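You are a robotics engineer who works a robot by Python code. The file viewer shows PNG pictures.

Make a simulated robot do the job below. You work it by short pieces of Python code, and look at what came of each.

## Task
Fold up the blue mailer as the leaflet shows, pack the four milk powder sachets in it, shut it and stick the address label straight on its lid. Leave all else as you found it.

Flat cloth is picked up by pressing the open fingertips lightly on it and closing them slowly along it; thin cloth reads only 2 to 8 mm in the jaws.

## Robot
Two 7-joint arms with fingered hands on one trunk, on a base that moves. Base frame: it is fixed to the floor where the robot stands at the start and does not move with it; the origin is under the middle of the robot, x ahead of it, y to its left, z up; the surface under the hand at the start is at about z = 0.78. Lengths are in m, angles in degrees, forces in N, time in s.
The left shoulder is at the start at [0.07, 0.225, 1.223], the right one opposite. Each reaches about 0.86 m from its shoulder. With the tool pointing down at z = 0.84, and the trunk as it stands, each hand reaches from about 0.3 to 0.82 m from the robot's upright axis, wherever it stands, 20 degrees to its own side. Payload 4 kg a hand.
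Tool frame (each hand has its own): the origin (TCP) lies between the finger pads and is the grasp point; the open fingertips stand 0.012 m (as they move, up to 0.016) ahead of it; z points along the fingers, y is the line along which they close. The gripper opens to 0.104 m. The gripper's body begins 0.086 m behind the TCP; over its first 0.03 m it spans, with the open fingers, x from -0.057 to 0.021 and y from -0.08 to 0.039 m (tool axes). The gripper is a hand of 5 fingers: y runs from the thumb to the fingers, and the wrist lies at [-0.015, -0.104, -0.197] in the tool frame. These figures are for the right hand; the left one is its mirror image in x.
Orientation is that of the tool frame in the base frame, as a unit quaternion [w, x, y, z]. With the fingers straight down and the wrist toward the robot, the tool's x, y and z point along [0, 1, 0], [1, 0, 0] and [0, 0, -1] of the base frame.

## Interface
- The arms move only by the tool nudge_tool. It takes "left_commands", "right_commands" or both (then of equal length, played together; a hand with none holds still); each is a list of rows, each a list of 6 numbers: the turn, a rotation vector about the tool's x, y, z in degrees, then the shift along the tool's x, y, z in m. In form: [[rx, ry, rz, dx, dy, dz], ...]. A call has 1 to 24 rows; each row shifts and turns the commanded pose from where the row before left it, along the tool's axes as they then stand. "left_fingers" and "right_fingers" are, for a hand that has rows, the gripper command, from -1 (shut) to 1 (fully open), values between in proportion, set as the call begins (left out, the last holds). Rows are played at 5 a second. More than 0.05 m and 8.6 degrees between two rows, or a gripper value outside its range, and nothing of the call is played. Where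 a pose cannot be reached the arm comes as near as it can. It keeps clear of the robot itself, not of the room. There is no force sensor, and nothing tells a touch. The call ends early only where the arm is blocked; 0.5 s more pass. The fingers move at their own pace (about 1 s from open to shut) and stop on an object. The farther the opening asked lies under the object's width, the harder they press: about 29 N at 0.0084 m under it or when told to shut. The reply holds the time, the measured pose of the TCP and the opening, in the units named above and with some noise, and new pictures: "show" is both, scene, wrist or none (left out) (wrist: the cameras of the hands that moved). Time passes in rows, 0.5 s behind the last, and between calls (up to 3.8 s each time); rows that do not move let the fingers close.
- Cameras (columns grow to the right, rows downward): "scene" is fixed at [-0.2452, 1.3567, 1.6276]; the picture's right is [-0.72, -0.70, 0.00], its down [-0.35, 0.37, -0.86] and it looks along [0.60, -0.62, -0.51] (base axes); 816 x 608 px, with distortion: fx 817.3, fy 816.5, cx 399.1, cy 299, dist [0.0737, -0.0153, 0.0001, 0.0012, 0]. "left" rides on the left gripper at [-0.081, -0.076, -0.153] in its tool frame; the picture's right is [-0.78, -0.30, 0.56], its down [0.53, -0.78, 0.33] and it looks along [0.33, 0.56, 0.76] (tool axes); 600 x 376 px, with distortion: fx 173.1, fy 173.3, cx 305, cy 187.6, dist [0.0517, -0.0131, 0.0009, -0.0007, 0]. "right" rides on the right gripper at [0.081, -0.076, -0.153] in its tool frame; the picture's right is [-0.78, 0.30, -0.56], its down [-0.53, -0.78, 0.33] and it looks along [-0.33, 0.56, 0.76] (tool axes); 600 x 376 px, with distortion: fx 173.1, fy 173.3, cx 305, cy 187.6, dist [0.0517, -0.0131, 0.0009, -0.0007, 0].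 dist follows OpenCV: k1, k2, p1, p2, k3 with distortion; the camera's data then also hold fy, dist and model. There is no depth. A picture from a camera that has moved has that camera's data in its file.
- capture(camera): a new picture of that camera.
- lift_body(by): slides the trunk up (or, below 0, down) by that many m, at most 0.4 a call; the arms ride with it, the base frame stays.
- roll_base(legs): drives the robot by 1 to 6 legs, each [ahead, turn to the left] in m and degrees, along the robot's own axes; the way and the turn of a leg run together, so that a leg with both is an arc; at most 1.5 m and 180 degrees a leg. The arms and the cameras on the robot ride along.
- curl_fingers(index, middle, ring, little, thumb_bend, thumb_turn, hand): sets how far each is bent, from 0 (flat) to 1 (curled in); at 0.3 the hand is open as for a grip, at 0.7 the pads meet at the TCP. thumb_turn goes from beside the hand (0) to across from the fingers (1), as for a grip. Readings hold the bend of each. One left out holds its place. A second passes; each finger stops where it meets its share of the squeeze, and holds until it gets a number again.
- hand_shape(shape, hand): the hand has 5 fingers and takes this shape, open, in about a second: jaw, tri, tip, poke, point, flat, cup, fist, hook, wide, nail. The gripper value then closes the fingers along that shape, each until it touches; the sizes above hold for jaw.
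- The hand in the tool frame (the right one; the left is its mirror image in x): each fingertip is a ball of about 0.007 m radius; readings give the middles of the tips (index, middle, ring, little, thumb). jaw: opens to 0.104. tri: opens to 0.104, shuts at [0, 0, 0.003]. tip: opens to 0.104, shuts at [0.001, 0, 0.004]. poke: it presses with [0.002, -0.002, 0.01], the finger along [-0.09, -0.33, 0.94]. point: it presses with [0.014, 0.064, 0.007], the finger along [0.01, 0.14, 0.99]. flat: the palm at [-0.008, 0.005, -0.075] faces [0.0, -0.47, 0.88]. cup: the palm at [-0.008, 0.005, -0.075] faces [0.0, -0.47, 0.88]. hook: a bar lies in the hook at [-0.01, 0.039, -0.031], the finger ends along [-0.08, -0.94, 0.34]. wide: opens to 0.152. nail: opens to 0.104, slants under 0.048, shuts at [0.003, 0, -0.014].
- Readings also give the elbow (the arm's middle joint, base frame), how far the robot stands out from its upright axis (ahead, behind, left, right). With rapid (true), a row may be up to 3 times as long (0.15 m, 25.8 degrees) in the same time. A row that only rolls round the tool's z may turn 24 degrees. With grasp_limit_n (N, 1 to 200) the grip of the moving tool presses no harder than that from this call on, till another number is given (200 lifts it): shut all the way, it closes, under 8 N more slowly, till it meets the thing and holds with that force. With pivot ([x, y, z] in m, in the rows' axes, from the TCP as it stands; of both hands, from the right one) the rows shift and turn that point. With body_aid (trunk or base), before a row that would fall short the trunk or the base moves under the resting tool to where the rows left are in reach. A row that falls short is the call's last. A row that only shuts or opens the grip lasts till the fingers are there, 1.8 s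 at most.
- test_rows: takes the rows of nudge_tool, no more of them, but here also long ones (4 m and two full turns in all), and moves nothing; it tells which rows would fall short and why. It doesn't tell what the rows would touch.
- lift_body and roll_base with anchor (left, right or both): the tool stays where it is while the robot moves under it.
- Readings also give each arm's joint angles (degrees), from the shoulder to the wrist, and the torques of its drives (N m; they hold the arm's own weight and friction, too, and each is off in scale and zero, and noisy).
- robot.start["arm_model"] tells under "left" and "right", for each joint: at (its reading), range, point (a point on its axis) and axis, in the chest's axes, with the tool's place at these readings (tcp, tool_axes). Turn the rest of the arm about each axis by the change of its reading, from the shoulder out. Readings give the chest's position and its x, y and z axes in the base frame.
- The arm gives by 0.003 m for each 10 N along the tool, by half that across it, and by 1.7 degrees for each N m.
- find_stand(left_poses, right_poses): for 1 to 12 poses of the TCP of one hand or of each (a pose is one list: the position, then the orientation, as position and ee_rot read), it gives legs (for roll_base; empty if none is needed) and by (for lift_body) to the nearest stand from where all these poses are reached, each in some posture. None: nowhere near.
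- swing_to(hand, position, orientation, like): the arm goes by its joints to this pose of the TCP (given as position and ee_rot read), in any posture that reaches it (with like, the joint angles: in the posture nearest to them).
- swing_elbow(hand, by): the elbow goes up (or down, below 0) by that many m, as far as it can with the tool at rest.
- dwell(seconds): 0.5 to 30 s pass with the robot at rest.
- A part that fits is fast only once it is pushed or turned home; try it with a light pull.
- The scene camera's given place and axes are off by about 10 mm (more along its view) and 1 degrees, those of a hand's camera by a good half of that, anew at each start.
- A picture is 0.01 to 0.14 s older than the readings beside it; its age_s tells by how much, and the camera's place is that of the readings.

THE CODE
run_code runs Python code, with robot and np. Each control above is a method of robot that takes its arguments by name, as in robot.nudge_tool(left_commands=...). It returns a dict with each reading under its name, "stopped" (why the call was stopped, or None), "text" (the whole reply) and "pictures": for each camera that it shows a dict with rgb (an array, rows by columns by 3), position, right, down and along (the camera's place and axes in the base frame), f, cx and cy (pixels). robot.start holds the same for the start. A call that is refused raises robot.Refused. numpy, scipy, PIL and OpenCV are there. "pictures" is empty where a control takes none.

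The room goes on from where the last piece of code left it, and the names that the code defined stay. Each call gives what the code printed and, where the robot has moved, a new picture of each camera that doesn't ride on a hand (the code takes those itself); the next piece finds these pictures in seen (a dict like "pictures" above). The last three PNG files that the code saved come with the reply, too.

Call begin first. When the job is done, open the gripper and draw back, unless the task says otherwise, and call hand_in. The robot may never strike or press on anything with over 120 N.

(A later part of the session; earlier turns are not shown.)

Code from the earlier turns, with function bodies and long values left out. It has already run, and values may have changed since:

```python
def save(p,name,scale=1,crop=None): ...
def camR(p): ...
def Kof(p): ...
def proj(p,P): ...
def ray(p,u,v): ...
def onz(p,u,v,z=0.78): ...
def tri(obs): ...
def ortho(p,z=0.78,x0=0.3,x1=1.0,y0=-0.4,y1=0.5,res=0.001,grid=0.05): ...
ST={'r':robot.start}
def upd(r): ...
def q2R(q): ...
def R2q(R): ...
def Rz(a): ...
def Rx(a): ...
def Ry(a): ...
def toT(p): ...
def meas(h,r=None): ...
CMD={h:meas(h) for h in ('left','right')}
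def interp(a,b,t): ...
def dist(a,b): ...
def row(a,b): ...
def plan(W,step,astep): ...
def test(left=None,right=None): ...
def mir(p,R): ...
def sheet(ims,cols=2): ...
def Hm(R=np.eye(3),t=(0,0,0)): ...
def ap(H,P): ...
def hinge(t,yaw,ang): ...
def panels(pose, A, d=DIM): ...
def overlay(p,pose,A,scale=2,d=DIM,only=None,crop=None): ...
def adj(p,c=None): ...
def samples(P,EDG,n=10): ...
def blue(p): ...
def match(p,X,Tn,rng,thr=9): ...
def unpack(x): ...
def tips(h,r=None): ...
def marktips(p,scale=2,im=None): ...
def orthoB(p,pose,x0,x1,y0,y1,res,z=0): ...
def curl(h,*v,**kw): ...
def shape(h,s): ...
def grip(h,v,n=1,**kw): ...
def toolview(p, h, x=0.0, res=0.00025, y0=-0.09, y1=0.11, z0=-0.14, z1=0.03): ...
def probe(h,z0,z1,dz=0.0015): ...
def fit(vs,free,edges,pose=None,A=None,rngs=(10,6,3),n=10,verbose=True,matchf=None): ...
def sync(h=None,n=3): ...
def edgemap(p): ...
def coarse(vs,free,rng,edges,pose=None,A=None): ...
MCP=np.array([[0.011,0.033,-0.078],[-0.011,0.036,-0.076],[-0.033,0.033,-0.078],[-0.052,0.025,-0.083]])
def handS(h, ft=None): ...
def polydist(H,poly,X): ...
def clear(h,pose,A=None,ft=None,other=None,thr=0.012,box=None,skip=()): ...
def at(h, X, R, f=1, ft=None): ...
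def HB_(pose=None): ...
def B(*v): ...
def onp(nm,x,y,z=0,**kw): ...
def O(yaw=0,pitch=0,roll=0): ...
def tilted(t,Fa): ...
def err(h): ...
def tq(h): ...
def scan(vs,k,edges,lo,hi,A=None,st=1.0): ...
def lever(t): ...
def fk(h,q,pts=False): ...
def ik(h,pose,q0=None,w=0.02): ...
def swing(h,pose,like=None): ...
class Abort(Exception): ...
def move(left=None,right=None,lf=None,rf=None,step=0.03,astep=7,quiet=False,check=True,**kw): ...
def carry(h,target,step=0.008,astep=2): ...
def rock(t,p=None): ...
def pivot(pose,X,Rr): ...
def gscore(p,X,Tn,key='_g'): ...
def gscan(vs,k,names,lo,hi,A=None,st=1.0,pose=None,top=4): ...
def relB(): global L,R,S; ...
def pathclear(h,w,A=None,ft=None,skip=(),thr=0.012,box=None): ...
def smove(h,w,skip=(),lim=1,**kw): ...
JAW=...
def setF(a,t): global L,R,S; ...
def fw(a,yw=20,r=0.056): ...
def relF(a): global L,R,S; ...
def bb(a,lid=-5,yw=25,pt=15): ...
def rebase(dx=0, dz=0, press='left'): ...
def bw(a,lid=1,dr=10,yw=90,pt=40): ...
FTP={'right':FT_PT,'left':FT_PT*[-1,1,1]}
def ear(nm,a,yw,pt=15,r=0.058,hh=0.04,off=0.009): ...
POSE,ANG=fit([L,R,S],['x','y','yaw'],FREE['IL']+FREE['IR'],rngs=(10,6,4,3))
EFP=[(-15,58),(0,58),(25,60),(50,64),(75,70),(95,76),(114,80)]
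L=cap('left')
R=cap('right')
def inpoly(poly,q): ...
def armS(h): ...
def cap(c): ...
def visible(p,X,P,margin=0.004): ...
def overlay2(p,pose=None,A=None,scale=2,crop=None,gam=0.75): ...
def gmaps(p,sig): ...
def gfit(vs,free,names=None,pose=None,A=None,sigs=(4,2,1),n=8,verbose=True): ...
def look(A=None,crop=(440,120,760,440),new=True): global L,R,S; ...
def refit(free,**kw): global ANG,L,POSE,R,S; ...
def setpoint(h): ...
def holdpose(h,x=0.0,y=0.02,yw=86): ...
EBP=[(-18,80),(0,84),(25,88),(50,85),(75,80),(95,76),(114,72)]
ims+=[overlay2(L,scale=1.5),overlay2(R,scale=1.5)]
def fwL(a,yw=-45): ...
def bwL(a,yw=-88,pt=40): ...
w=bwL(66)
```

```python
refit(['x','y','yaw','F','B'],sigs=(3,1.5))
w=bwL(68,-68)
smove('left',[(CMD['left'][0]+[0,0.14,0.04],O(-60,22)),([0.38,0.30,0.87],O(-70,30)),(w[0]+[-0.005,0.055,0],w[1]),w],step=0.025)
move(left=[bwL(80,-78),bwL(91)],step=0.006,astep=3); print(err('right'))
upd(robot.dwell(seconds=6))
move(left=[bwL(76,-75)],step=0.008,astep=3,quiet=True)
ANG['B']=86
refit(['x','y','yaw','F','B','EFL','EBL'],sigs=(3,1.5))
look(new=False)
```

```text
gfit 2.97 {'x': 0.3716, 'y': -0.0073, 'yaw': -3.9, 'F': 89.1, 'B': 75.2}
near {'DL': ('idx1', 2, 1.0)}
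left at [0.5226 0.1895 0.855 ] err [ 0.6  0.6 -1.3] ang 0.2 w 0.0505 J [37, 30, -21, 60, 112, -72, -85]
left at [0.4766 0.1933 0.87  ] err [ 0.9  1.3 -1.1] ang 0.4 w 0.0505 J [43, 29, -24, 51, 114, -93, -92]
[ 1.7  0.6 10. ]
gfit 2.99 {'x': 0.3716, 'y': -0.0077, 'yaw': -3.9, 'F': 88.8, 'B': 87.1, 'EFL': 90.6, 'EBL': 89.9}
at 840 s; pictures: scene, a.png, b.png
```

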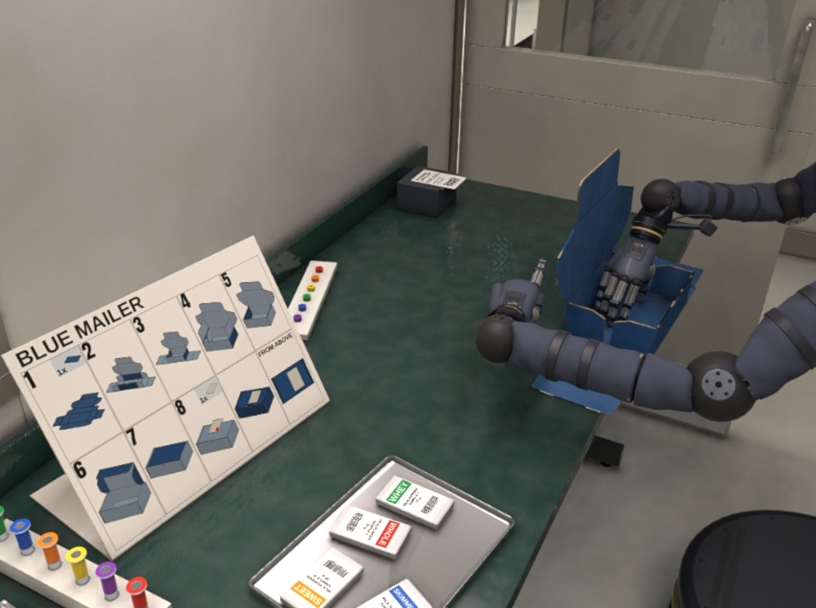

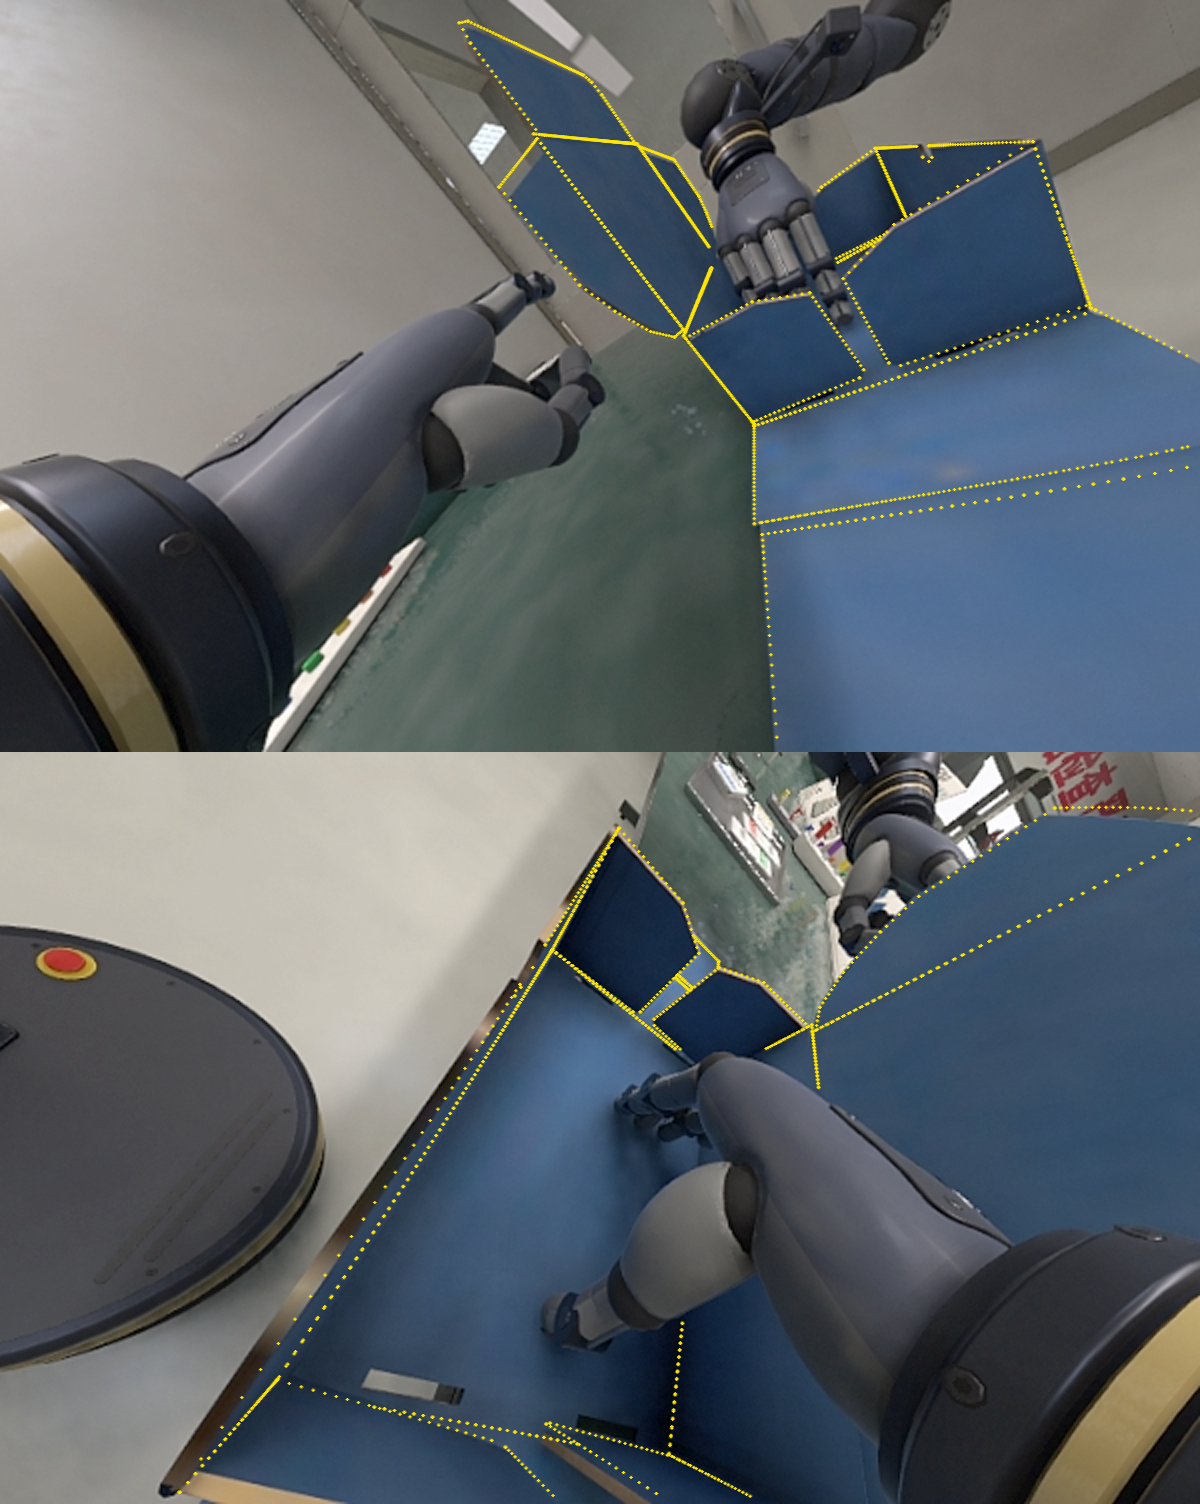

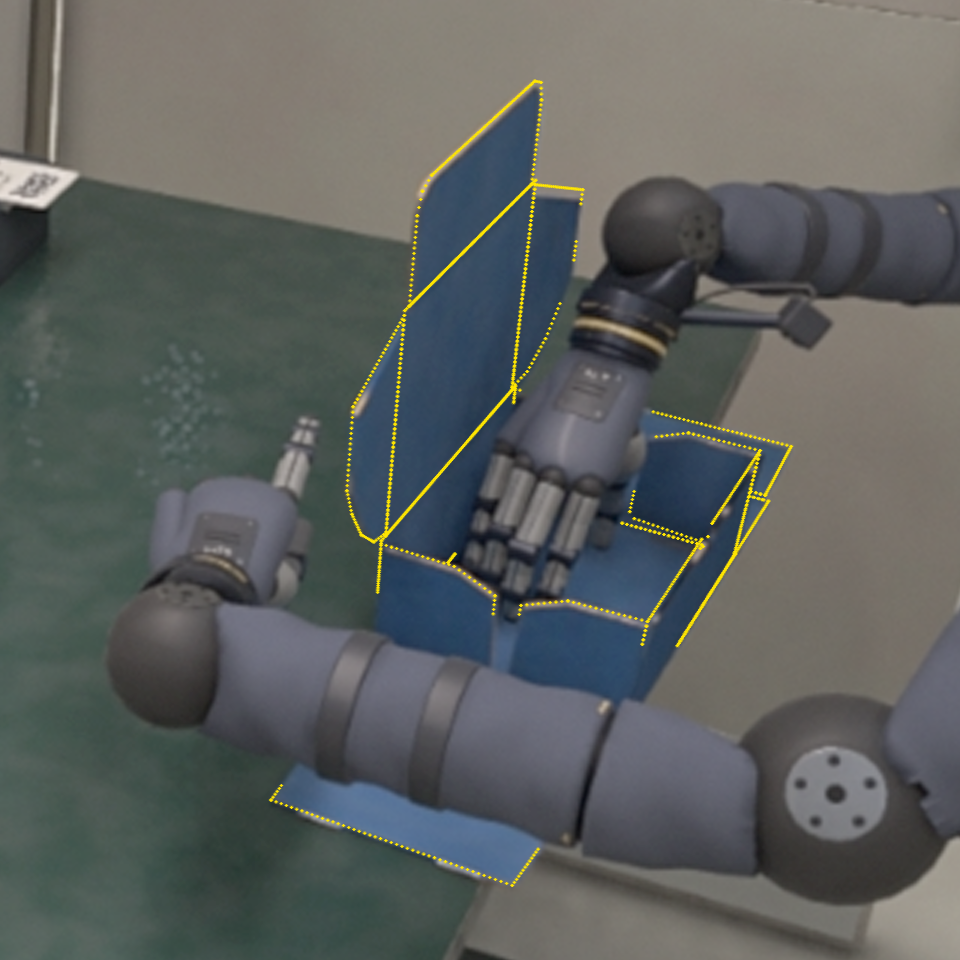

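```python
smove('left',[(CMD['left'][0]+[-0.015,0.07,0.0],O(-68,35)),([0.36,0.33,0.87],O(-55,30))],step=0.025)
rebase(-0.09,0,'right')
def side(k,a,xb,yw,pt,r=0.068,off=0.009):
    h='left' if k=='L' else 'right'; s=1 if k=='L' else -1
    return at(h,onp('S'+k,r,-s*xb,-off,**{'S'+k:a}),O(POSE[3]-s*yw,pt),0,FTP[h])
SP=[(-14,-0.062,20,44),(0,-0.062,20,44),(14,-0.058,22,44),(30,-0.045,28,42),(45,-0.035,38,40),(60,-0.028,48,36),(75,-0.022,56,32),(90,-0.02,62,28)]
for a,xb,yw,pt in SP:
    w=side('L',a,xb,yw,pt); print(a,w[0],clear('left',w,dict(ANG,SL=max(a,0)),FTP['left'],other=meas('right')),np.round(ik('left',w)[0]))
w=side('L',*SP[0]); pre=(w[0]+[-0.04,0.01,0],w[1])
test(left=[(pre[0]+[0,0.02,0.13],O(-30,35)),pre,w]+[side('L',*s) for s in SP[1:]])
```

```text
left at [0.3595 0.3296 0.8697] err [-0.5 -0.4 -0.3] ang 0.4 w 0.0505 J [-13, 58, 8, 101, 120, -53, -73]
right at [ 0.3746 -0.033   0.7935] err [0.7 1.  9.5] ang 1.7 w 0.1026 J [44, 19, -47, 76, 71, -70, -49]
chest [-0.1842 -0.0004  1.1776]
-14 [0.2794 0.2126 0.6698] {'SL': ('idx2', 8), 'RL': ('idx2', 12), 'table': ('idxT', 10)} [-11.  36. -30.  87.  30.  21.  -2.]
0 [0.2797 0.2168 0.686 ] {'SL': ('idx2', -8), 'RL': ('idx2', -1), 'IL': ('idx2', 6), 'table': ('idxT', 10)} [-12.  38. -28.  90.  31.  18.  -2.]
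14 [0.2849 0.2182 0.7027] {'SL': ('idx2', -6), 'RL': ('idx2', -3), 'IL': ('idx2', 3), 'table': ('idxT', 9)} [-12.  40. -28.  93.  29.  17.   2.]
30 [0.2987 0.2183 0.7231] {'SL': ('idx2', -4), 'RL': ('idx2', -3), 'IL': ('idx2', -1)} [ -5.  47. -33.  94.  23.  14.  15.]
45 [0.3134 0.2171 0.7406] {'SL': ('idx2', 0), 'RL': ('idx2', 0), 'IL': ('idx2', 2), 'table': ('lit1', 0)} [  8.  54. -45.  92.   5.  18.  39.]
60 [0.3248 0.2138 0.7575] {'SL': ('idxT', 1), 'RL': ('idx3', 5), 'IL': ('idx2', 6), 'table': ('lit2', 5)} [  3.  41. -19.  89. 116. -38. -85.]
75 [0.3354 0.2061 0.7711] {'SL': ('idxT', 1), 'RL': ('idx3', 6), 'IL': ('idx2', 10)} [  9.  36. -15.  86. 103. -53. -77.]
90 [0.3412 0.1955 0.7807] {'EFL': ('idxT', 4), 'SL': ('idxT', 1), 'RL': ('idxT', 8)} [ 15.  36. -17.  84.  99. -59. -74.]
every row is in reach
left fingertips at the last pose, as now bent (base frame): [[0.312, 0.216, 0.848], [0.259, 0.311, 0.828], [0.269, 0.325, 0.832], [0.277, 0.334, 0.836], [0.271, 0.256, 0.818]]
at 851 s; pictures: scene
```

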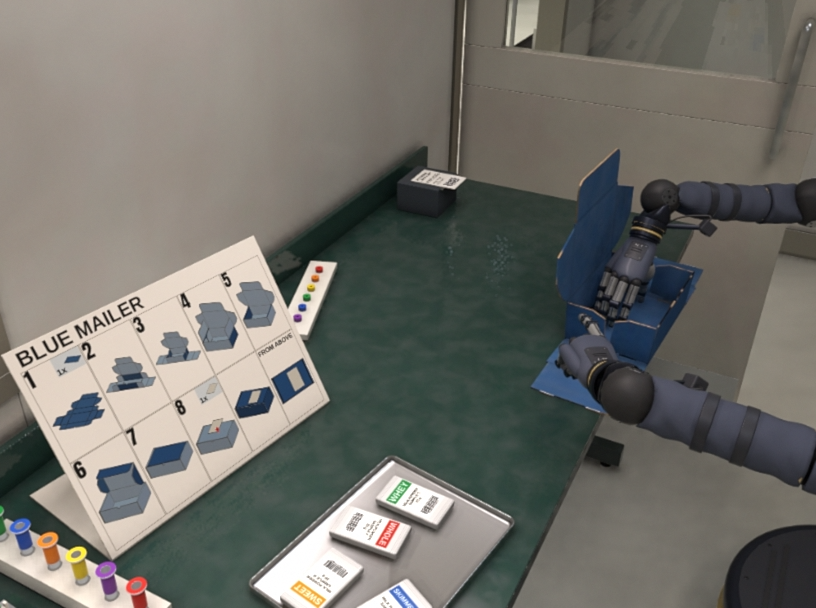

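```python
SP=[(-16,-0.063,42,32),(-2,-0.063,42,32),(14,-0.061,43,32),(30,-0.057,45,30),(45,-0.048,48,27),(60,-0.036,53,25),(75,-0.025,58,24),(90,-0.02,62,22)]
for a,xb,yw,pt in SP:
    w=side('L',a,xb,yw,pt); print(a,clear('left',w,dict(ANG,SL=max(a,0)),FTP['left'],other=meas('right')),np.round(ik('left',w)[0]))
w=side('L',*SP[0]); pre=(w[0]+[-0.035,0.0,0],w[1])
smove('left',[(pre[0]+[0,0.02,0.15],w[1]),pre,w],step=0.02)
e0=err('right'); ims=[]
for s in SP[1:]:
    move(left=side('L',*s),step=0.006,astep=3,quiet=True); print(s[0],err('left'),err('right'),ST['r']['left_fingertips'][0])
    if s[0] in (30,60,90): ims.append(overlay2(cap('left'),A=dict(ANG,SL=s[0]),scale=1.5))
    if err('right')[2]-e0[2]>3: print('lifted'); break
ims.append(overlay2(cap('right'),A=dict(ANG,SL=s[0]),scale=1.5))
save(sheet(ims),'a.png')
```

```text
-16 {'SL': ('idx2', 5), 'RL': ('idx2', 6), 'IL': ('idx2', 8), 'table': ('idxT', 11)} [  9.  54. -50.  85.  -6.  22.  48.]
-2 {'SL': ('idx2', -9), 'RL': ('idx2', -5), 'IL': ('idx2', -1), 'table': ('idxT', 11)} [  9.  57. -50.  88.  -6.  21.  49.]
14 {'SL': ('idx2', -9), 'RL': ('idx2', -8), 'IL': ('idx2', -5), 'table': ('idxT', 11)} [ 11.  59. -51.  90.  -8.  20.  53.]
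30 {'SL': ('idx2', -5), 'RL': ('idx2', -5), 'IL': ('idx2', -4)} [ -6.  42. -12.  94. 106. -37. -78.]
45 {'SL': ('idx2', -1), 'RL': ('idx2', -2), 'IL': ('idx2', -1)} [ -2.  41. -11.  96.  97. -44. -68.]
60 {'SL': ('idxT', 1), 'RL': ('idx2', 2), 'IL': ('idx2', 3)} [  5.  41. -13.  94.  95. -50. -66.]
75 {'SL': ('idxT', 1), 'RL': ('idx3', 5), 'IL': ('idx2', 8)} [ 12.  39. -16.  90.  94. -56. -67.]
90 {'EFL': ('idxT', 4), 'SL': ('idxT', 1), 'RL': ('idx3', 8), 'IL': ('idx3', 11)} [ 17.  38. -19.  88.  92. -60. -65.]
near {'SL': ('idx2', 7, 1.0), 'RL': ('idx2', 8, 1.0), 'IL': ('idx2', 9, 1.0), 'table': ('idxT', 10, 1.0)}
left at [0.2813 0.2356 0.6804] err [-0.5 -2.   0.1] ang 0.4 w 0.0505 J [-8, 32, -8, 85, 108, -40, -91]
-2 [-0.6 -1.3  0.4] [0.4 2.4 8.4] [-0.011, 0.0963, -0.0245]
14 [-0.   0.1  0. ] [0.4 2.4 8.3] [-0.0106, 0.095, -0.0235]
30 [-1.8 -0.5 -0.5] [2.1 3.1 9.2] [-0.0183, 0.0982, -0.0261]
45 [0.8 0.3 0.4] [2.1 3.1 9.1] [-0.0052, 0.0922, -0.021]
60 [-0.4  0.5  1. ] [2.3 2.8 9.2] [-0.0133, 0.0916, -0.0187]
75 [0.2 0.6 1.8] [2.1 2.8 9.1] [-0.0059, 0.0998, -0.0307]
90 [0.9 0.9 2. ] [2.2 3.  9.1] [-0.0058, 0.0883, -0.0158]
at 867 s; pictures: scene, a.png
```

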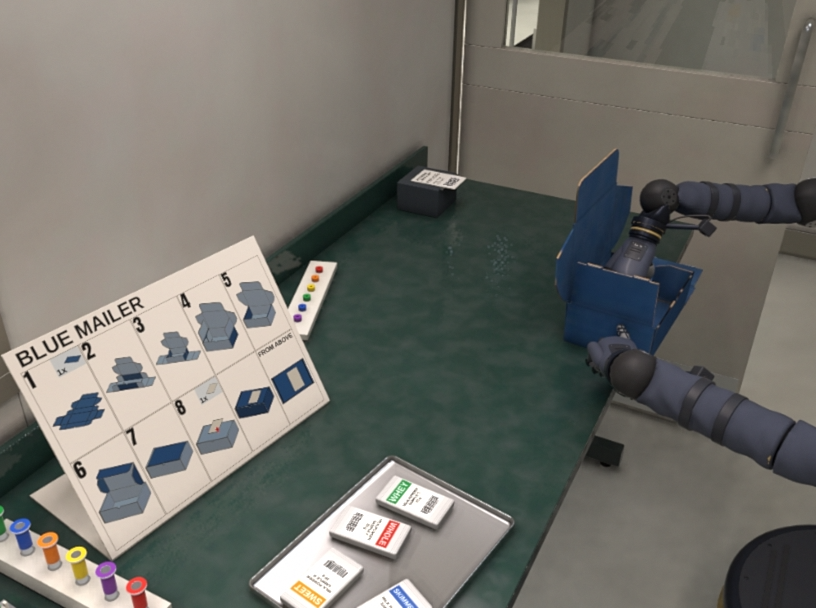

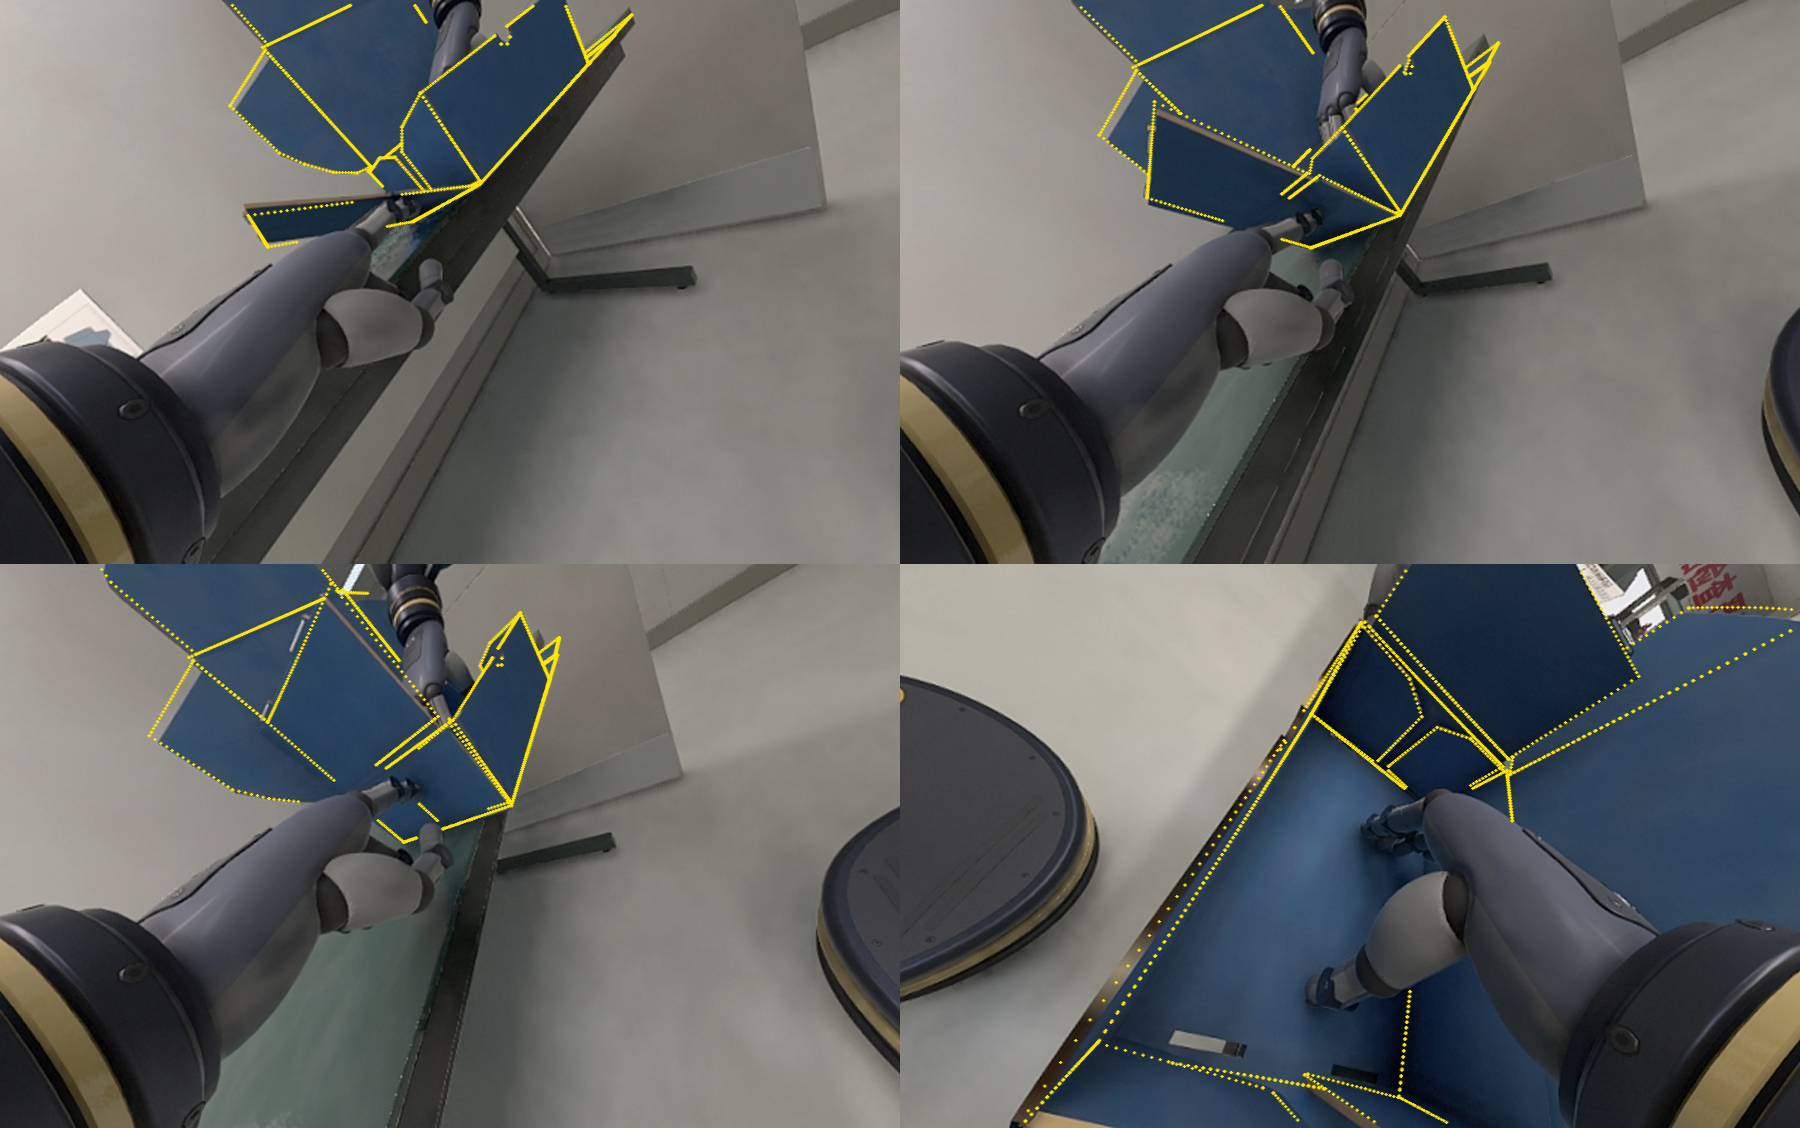

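```python
import inspect
upd(robot.dwell(seconds=25))
ANG['SL']=90
L=cap('left');R=cap('right');S=cap('scene')
save(overlay2(S,scale=3,crop=(330,200,620,420)),'a.png')
save(overlay2(R,scale=2),'b.png')
save(overlay2(L,scale=2),'c.png')
```

```text
at 895 s; pictures: scene, a.png, b.png, c.png
```

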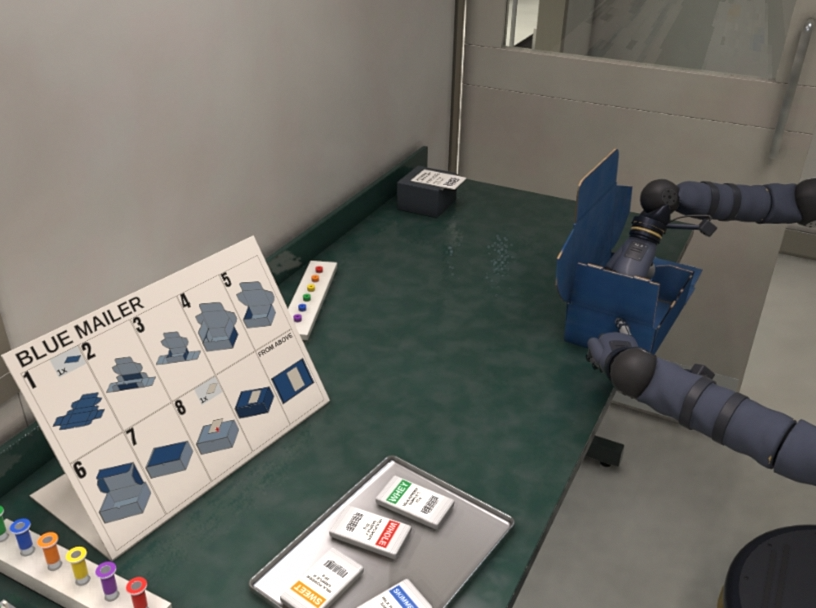

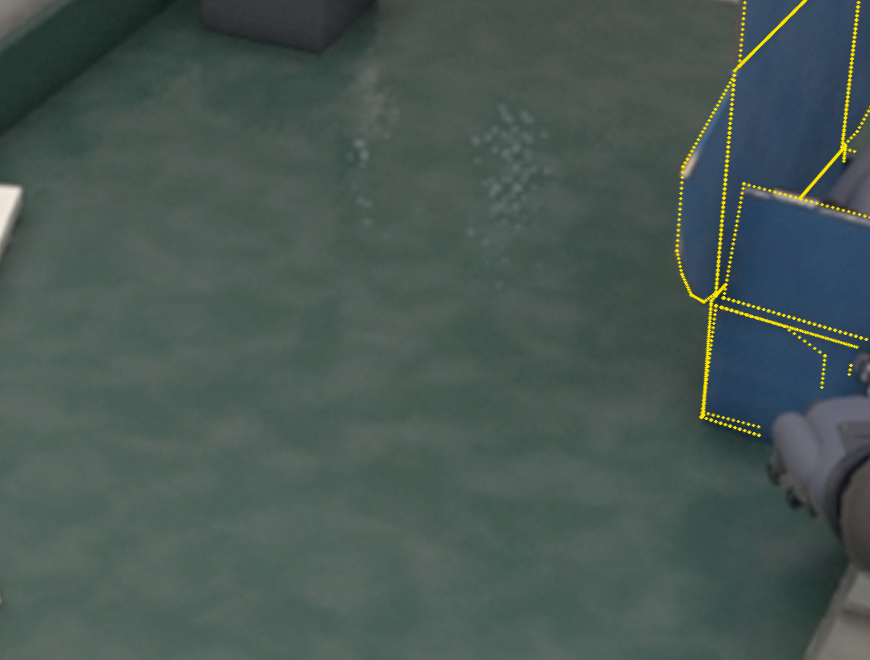

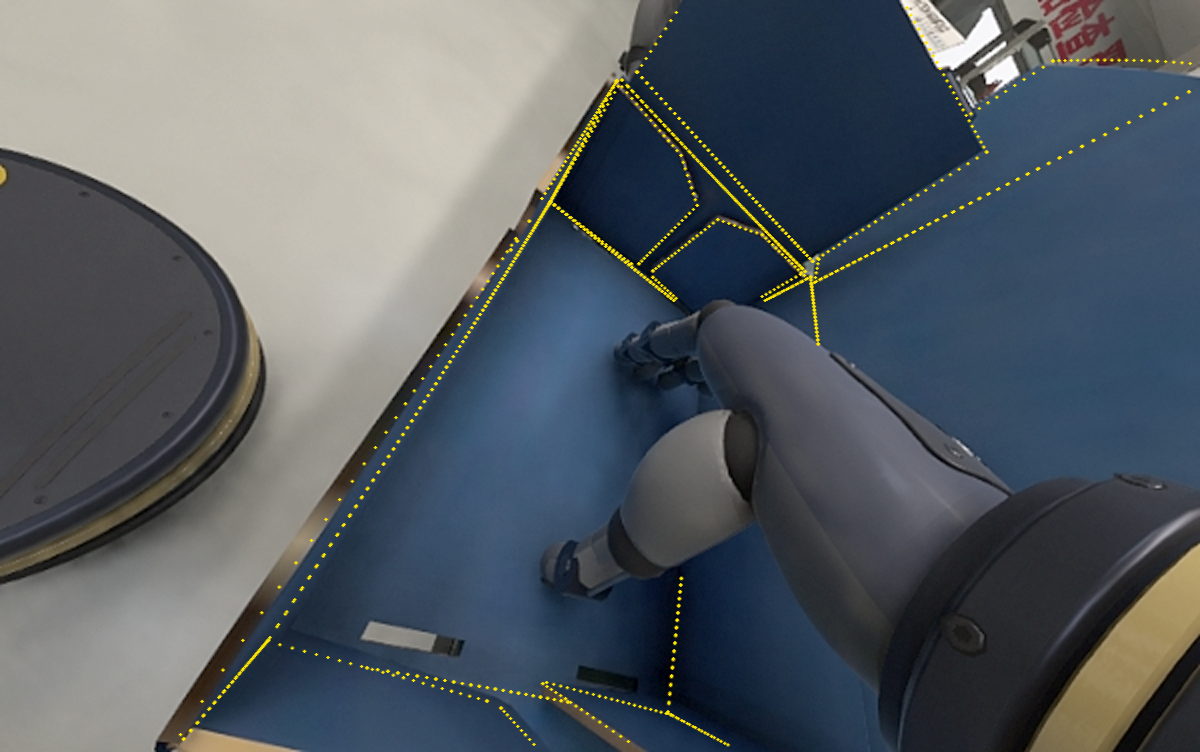

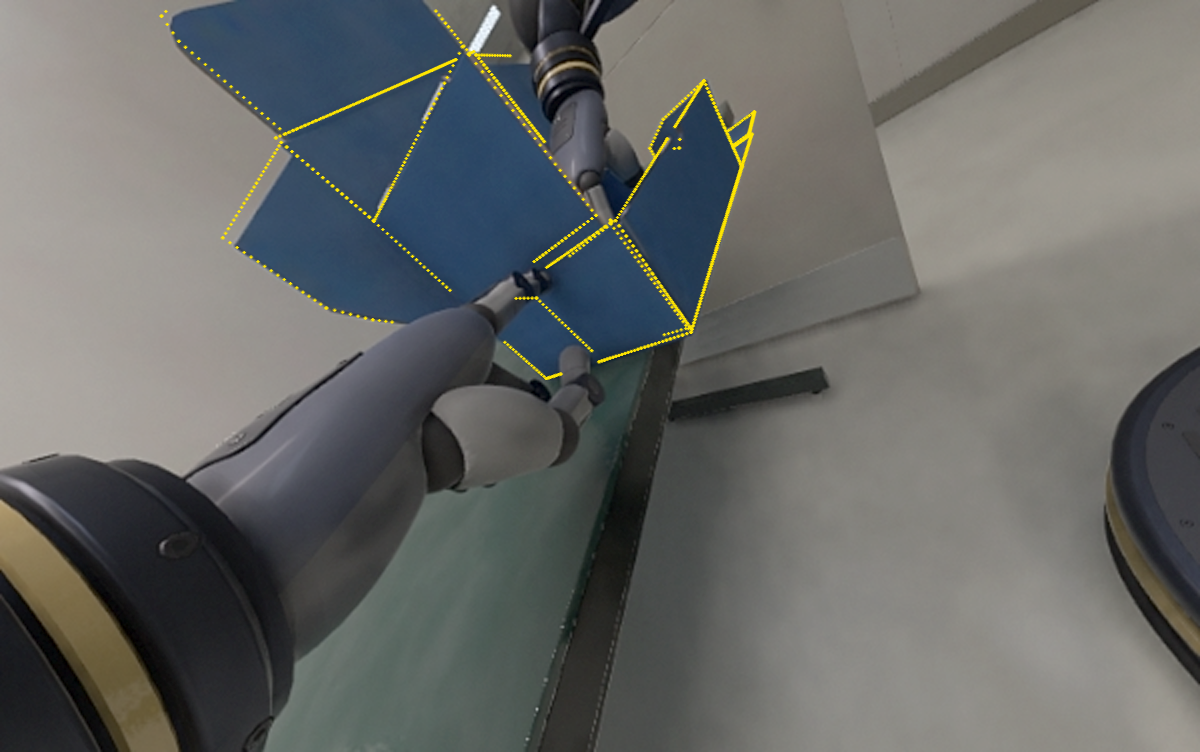

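```python
move(left=[side('L',75,-0.02,62,22),side('L',60,-0.02,62,22)],step=0.012)
p,R_=CMD['left']
move(left=(p+np.array([-0.02,0.03,0.0]),R_),step=0.02)
ANG['SL']=70
refit(['SL'],sigs=(6,3,1.5))
print(POSE,ANG)
save(overlay2(S,scale=3,crop=(520,130,760,400)),'a.png')
save(overlay2(L,scale=2),'c.png')
```

```text
left at [0.341  0.2346 0.7838] err [0.4 0.2 8.6] ang 2.5 w 0.055 J [17, 42, -21, 83, 102, -59, -74]
left at [0.3197 0.2637 0.7764] err [-0.9 -0.7  1.2] ang 0.4 w 0.054 J [13, 46, -18, 85, 104, -60, -76]
gfit 2.82 {'SL': 61.0}
[ 0.3716 -0.0077  0.782  -3.8625] {'F': 88.75, 'B': 87.125, 'Lid': 0.5, 'T': 0, 'DL': 0, 'DR': 8.75, 'EFL': 90.625, 'EFR': 85.875, 'EBL': 89.875, 'EBR': 92.25, 'SL': 61.0, 'SR': 0, 'RL': 0, 'RR': 0, 'IL': 0, 'IR': 0}
at 900 s; pictures: scene, a.png, c.png
```

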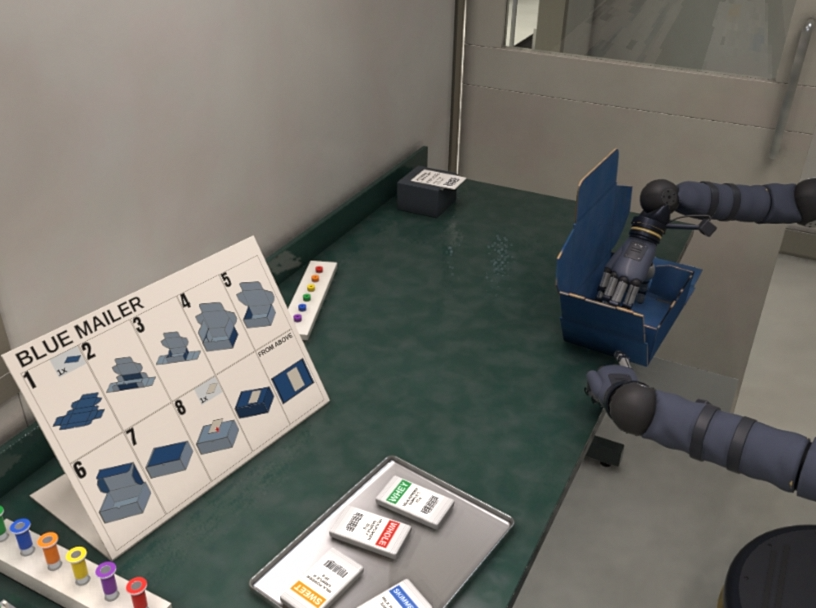

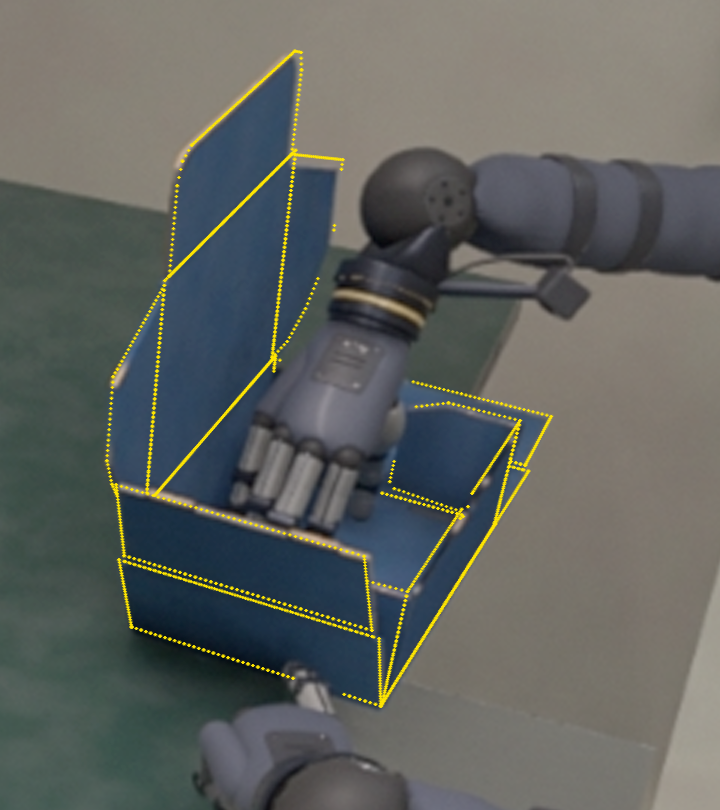

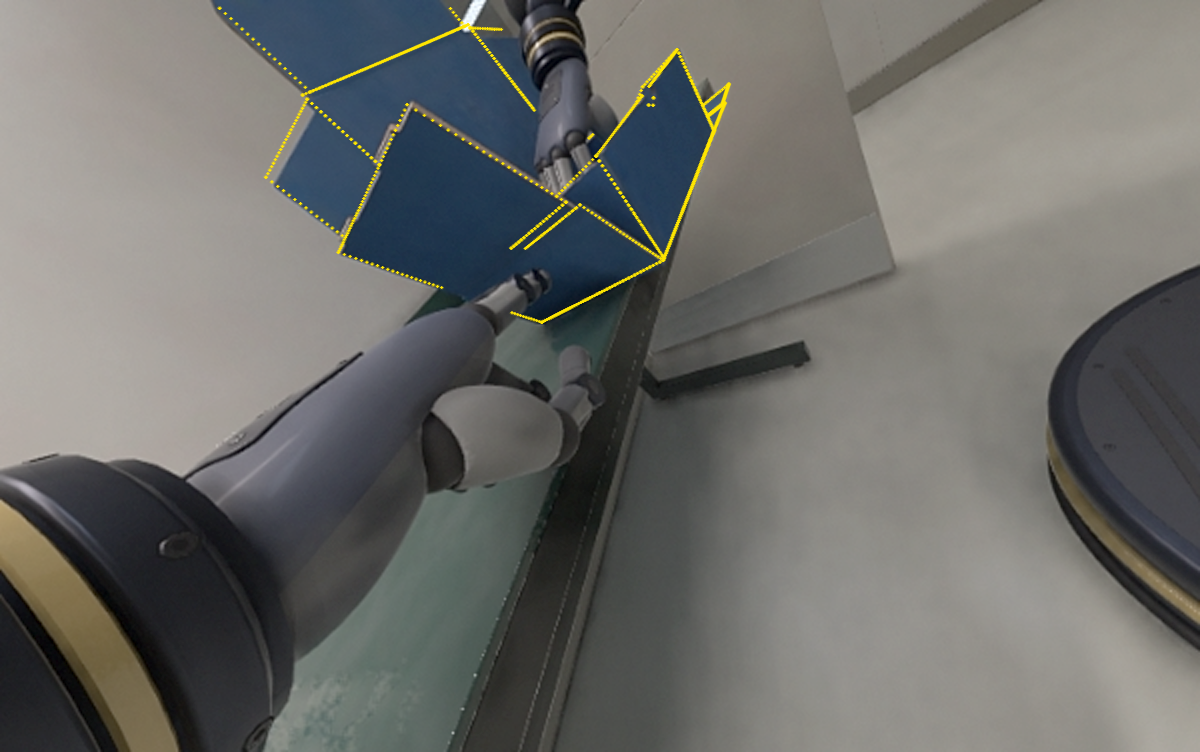

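```python
print(JAW, FTP, MCP)
print(clear('left',CMD['left']))
p,R_=CMD['left']
w=[(p+[-0.02,0.04,0.02],R_),(p+[-0.02,0.06,0.12],R_),(np.array([0.33,0.30,1.03]),O(-75,10))]
print(pathclear('left',w))
hp=holdpose('left')
for dz in (0.2,0.15,0.1,0.05,0): print(dz,clear('left',(hp[0]+[0,0,dz],hp[1]),ft=JAW['left'],thr=0.03))
for dz in (0.2,0.15,0.1,0.05,0.01): print(dz,clear('right',(CMD['right'][0]+[0,0,dz],CMD['right'][1]),thr=0.03))
```

```text
{'right': array([[ 0.006 ,  0.0589,  0.003 ],
       [-0.0113,  0.0594,  0.0037],
       [-0.0278,  0.0582,  0.0004],
       [-0.0425,  0.0571, -0.0191],
       [-0.0005, -0.0593,  0.0026]]), 'left': array([[-0.006 ,  0.0589,  0.003 ],
       [ 0.0113,  0.0594,  0.0037],
       [ 0.0278,  0.0582,  0.0004],
       [ 0.0425,  0.0571, -0.0191],
       [ 0.0005, -0.0593,  0.0026]])} {'right': array([[ 0.0122,  0.0979, -0.0264],
       [-0.0095, -0.0069, -0.057 ],
       [-0.0249, -0.01  , -0.0633],
       [-0.0373, -0.0098, -0.0669],
       [ 0.0183,  0.0315, -0.0264]]), 'left': array([[-0.0122,  0.0979, -0.0264],
       [ 0.0095, -0.0069, -0.057 ],
       [ 0.0249, -0.01  , -0.0633],
       [ 0.0373, -0.0098, -0.0669],
       [-0.0183,  0.0315, -0.0264]])} [[ 0.011  0.033 -0.078]
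 [-0.011  0.036 -0.076]
 [-0.033  0.033 -0.078]
 [-0.052  0.025 -0.083]]
{}
{}
0.2 {'T': ('lit1', 27)}
0.15 {'Lid': ('lit1', 25), 'T': ('lit1', 25)}
0.1 {'Lid': ('lit1', 23)}
0.05 {'B': ('lit3', 27), 'Lid': ('lit1', 21)}
0 {'bot': ('midT', -1), 'B': ('lit1', 19), 'Lid': ('lit1', 18), 'table': ('midT', 2)}
0.2 {'Lid': ('lit2', 27), 'T': ('lit1', 23)}
0.15 {'Lid': ('lit1', 21), 'T': ('lit1', 21)}
0.1 {'Lid': ('lit1', 18)}
0.05 {'B': ('lit2', 21), 'EBR': ('th2', 25), 'Lid': ('lit1', 16), 'DR': ('wrist', 28)}
0.01 {'bot': ('midT', 0), 'B': ('lit1', 16), 'EBR': ('th2', 24), 'Lid': ('lit1', 15), 'DR': ('wrist', 22), 'table': ('midT', 3)}
at 900 s; pictures: none, as the robot has not moved
```

```python
smove('left',w,step=0.03)
shape('left','jaw'); grip('left',1,3)
p,R_=CMD['right']
smove('right',[(p+[0,0,0.02],R_)],skip=('bot','table'),step=0.008)
smove('right',[(p+[-0.005,0,0.13],R_),(np.array([0.33,-0.27,0.98]),O(60,15))],step=0.035)
hp=holdpose('left')
smove('left',[(hp[0]+[-0.005,0,0.21],hp[1]),(hp[0]+[0,0,0.03],hp[1])],step=0.035)
refit(['x','y','yaw','SL'])
print(POSE,ANG)
save(overlay2(L,scale=2),'b.png');save(overlay2(R,scale=2),'c.png')
```

```text
left at [0.3268 0.2994 1.0281] err [-3.2 -0.6 -1.9] ang 0.2 w 0.0504 J [48, 56, -23, 92, 105, -90, -49]
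right at [ 0.3744 -0.0333  0.8028] err [ 0.5  0.7 -1.2] ang 0.3 w 0.0965 J [46, 19, -48, 77, 70, -73, -47]
near {'bot': ('midT', 10, 0.0)}
right at [ 0.3312 -0.2705  0.9798] err [ 1.2 -0.5 -0.2] ang 0.3 w 0.0966 J [28, 56, -12, 105, 95, -73, -36]
left at [0.3723 0.0115 0.8246] err [-0.6 -0.8  1.6] ang 0.4 w 0.0964 J [51, 17, -53, 74, 76, -74, -51]
gfit 3.12 {'x': 0.3723, 'y': -0.0074, 'yaw': -3.3, 'SL': 60.8}
[ 0.3723 -0.0074  0.782  -3.3375] {'F': 88.75, 'B': 87.125, 'Lid': 0.5, 'T': 0, 'DL': 0, 'DR': 8.75, 'EFL': 90.625, 'EFR': 85.875, 'EBL': 89.875, 'EBR': 92.25, 'SL': 60.75, 'SR': 0, 'RL': 0, 'RR': 0, 'IL': 0, 'IR': 0}
at 918 s; pictures: scene, b.png, c.png
```

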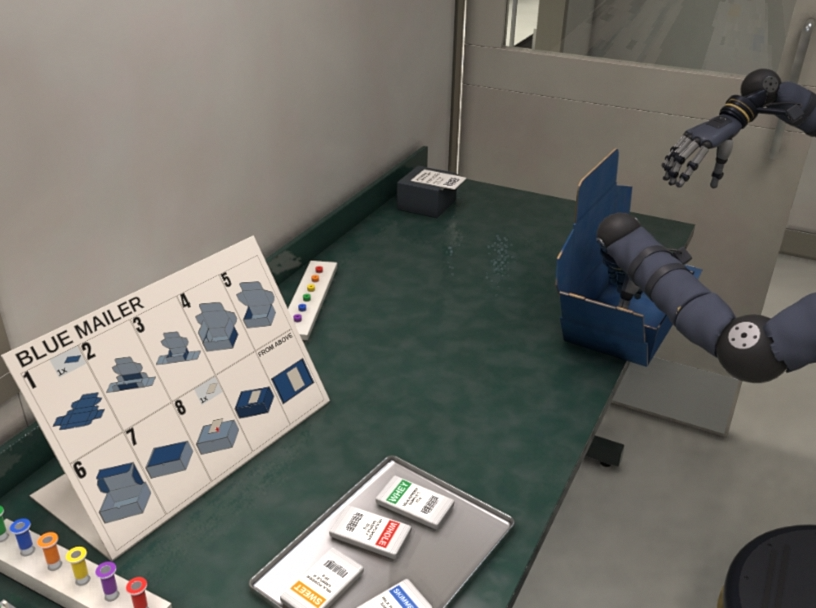

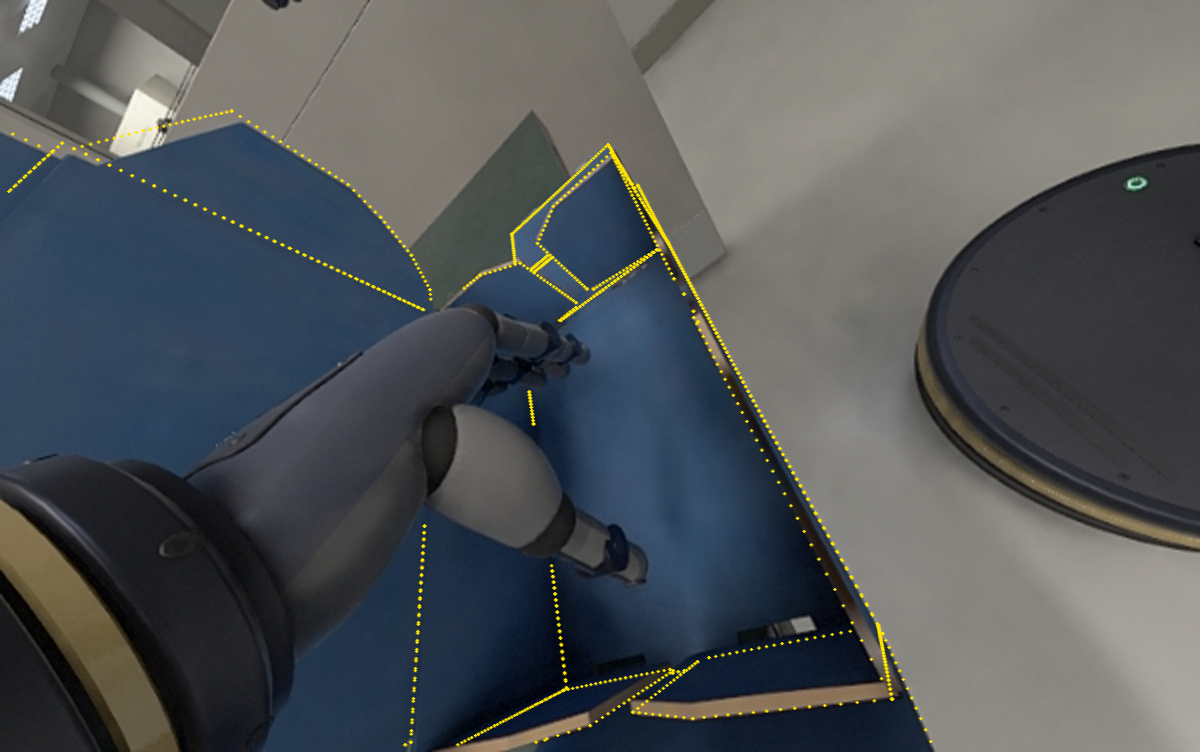

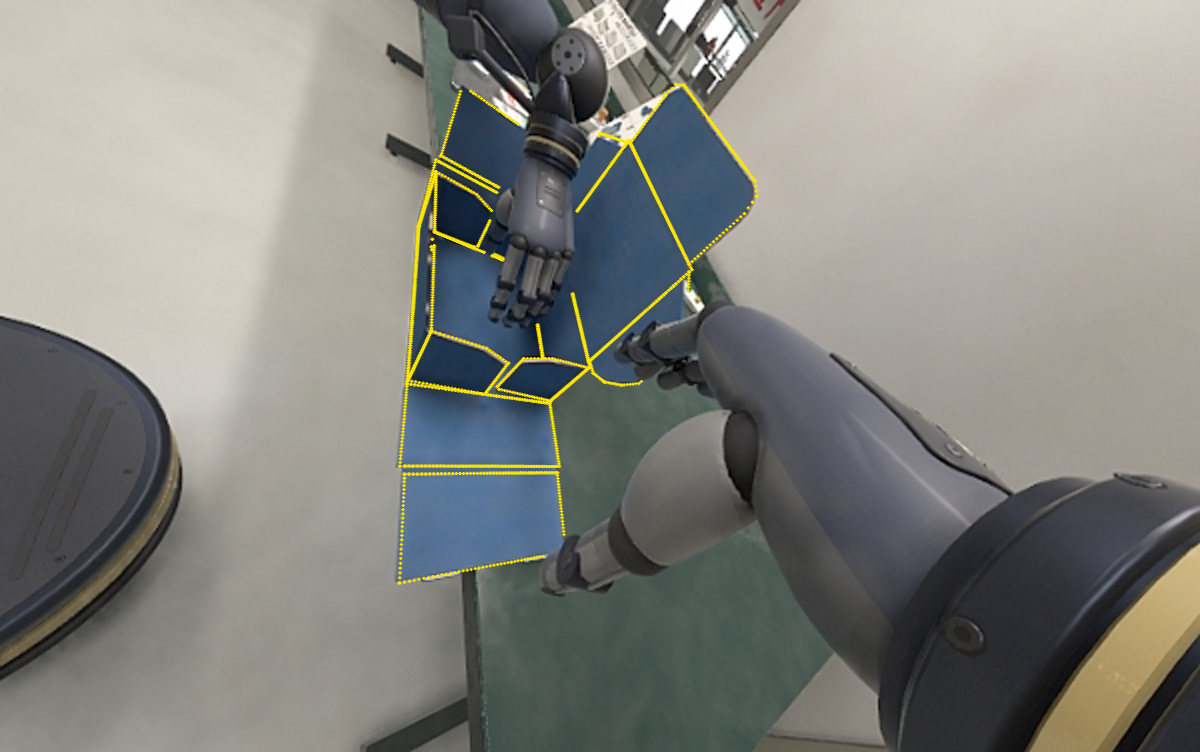

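```python
hp=holdpose('left')
move(left=[(hp[0]+[0,0,0.005],hp[1])],step=0.012,quiet=True)
move(left=[(hp[0]+[0,0,-0.009],hp[1])],step=0.005)
print(tq('left'))
setpoint('right')
SP=[(-16,-0.063,42,32),(-2,-0.063,42,32),(14,-0.061,43,32),(30,-0.057,45,30),(45,-0.048,48,27),(60,-0.036,53,25),(75,-0.025,58,24),(90,-0.02,62,22)]
for s_ in SP:
    p=side('R',*s_); print(s_,p[0],clear('right',p,A=dict(ANG,SR=max(0,s_[0])),ft=FTP['right'],thr=0.02))
print(np.array(ST['r']['right_fingertips']))
print(onp('SR',0.068,0.0775),onp('SR',0.068,0.063))
```

```text
left at [0.3755 0.0113 0.7933] err [ 2.  -1.3  9.3] ang 1.3 w 0.0955 J [49, 17, -54, 70, 77, -70, -55]
[10.36  0.12  2.54  1.91 -0.54  0.05 -0.05]
(-16, -0.063, 42, 32) [ 0.2525 -0.2395  0.6803] {'SR': ('idx2', 5), 'RR': ('idx2', 6), 'IR': ('idx2', 8)}
(-2, -0.063, 42, 32) [ 0.2522 -0.2442  0.6964] {'SR': ('idx2', -9), 'RR': ('idx2', -5), 'IR': ('idx2', -1)}
(14, -0.061, 43, 32) [ 0.2551 -0.2456  0.7155] {'SR': ('idx2', -9), 'RR': ('idx2', -8), 'IR': ('idx2', -5)}
(30, -0.057, 45, 30) [ 0.2593 -0.2444  0.7364] {'SR': ('idx2', -5), 'RR': ('idx2', -5), 'IR': ('idx2', -4)}
(45, -0.048, 48, 27) [ 0.2693 -0.2408  0.7558] {'SR': ('idx2', -1), 'RR': ('idx2', -2), 'IR': ('idx2', -1)}
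(60, -0.036, 53, 25) [ 0.286  -0.2344  0.7711] {'SR': ('idxT', 1), 'RR': ('idx2', 2), 'IR': ('idx2', 3)}
(75, -0.025, 58, 24) [ 0.3032 -0.2238  0.7814] {'EFR': ('idxT', 17), 'SR': ('idxT', 1), 'RR': ('idx3', 5), 'IR': ('idx2', 8)}
(90, -0.02, 62, 22) [ 0.3132 -0.211   0.7888] {'EFR': ('idxT', -1), 'SR': ('idxT', 1), 'RR': ('idx3', 8), 'IR': ('idx3', 11)}
[[ 0.0119  0.0957 -0.0235]
 [-0.0096 -0.0074 -0.0565]
 [-0.0249 -0.01   -0.0627]
 [-0.0371 -0.0105 -0.0656]
 [ 0.0182  0.0314 -0.0271]]
[ 0.4387 -0.2001  0.782 ] [ 0.4242 -0.1993  0.782 ]
at 928 s; pictures: scene
```

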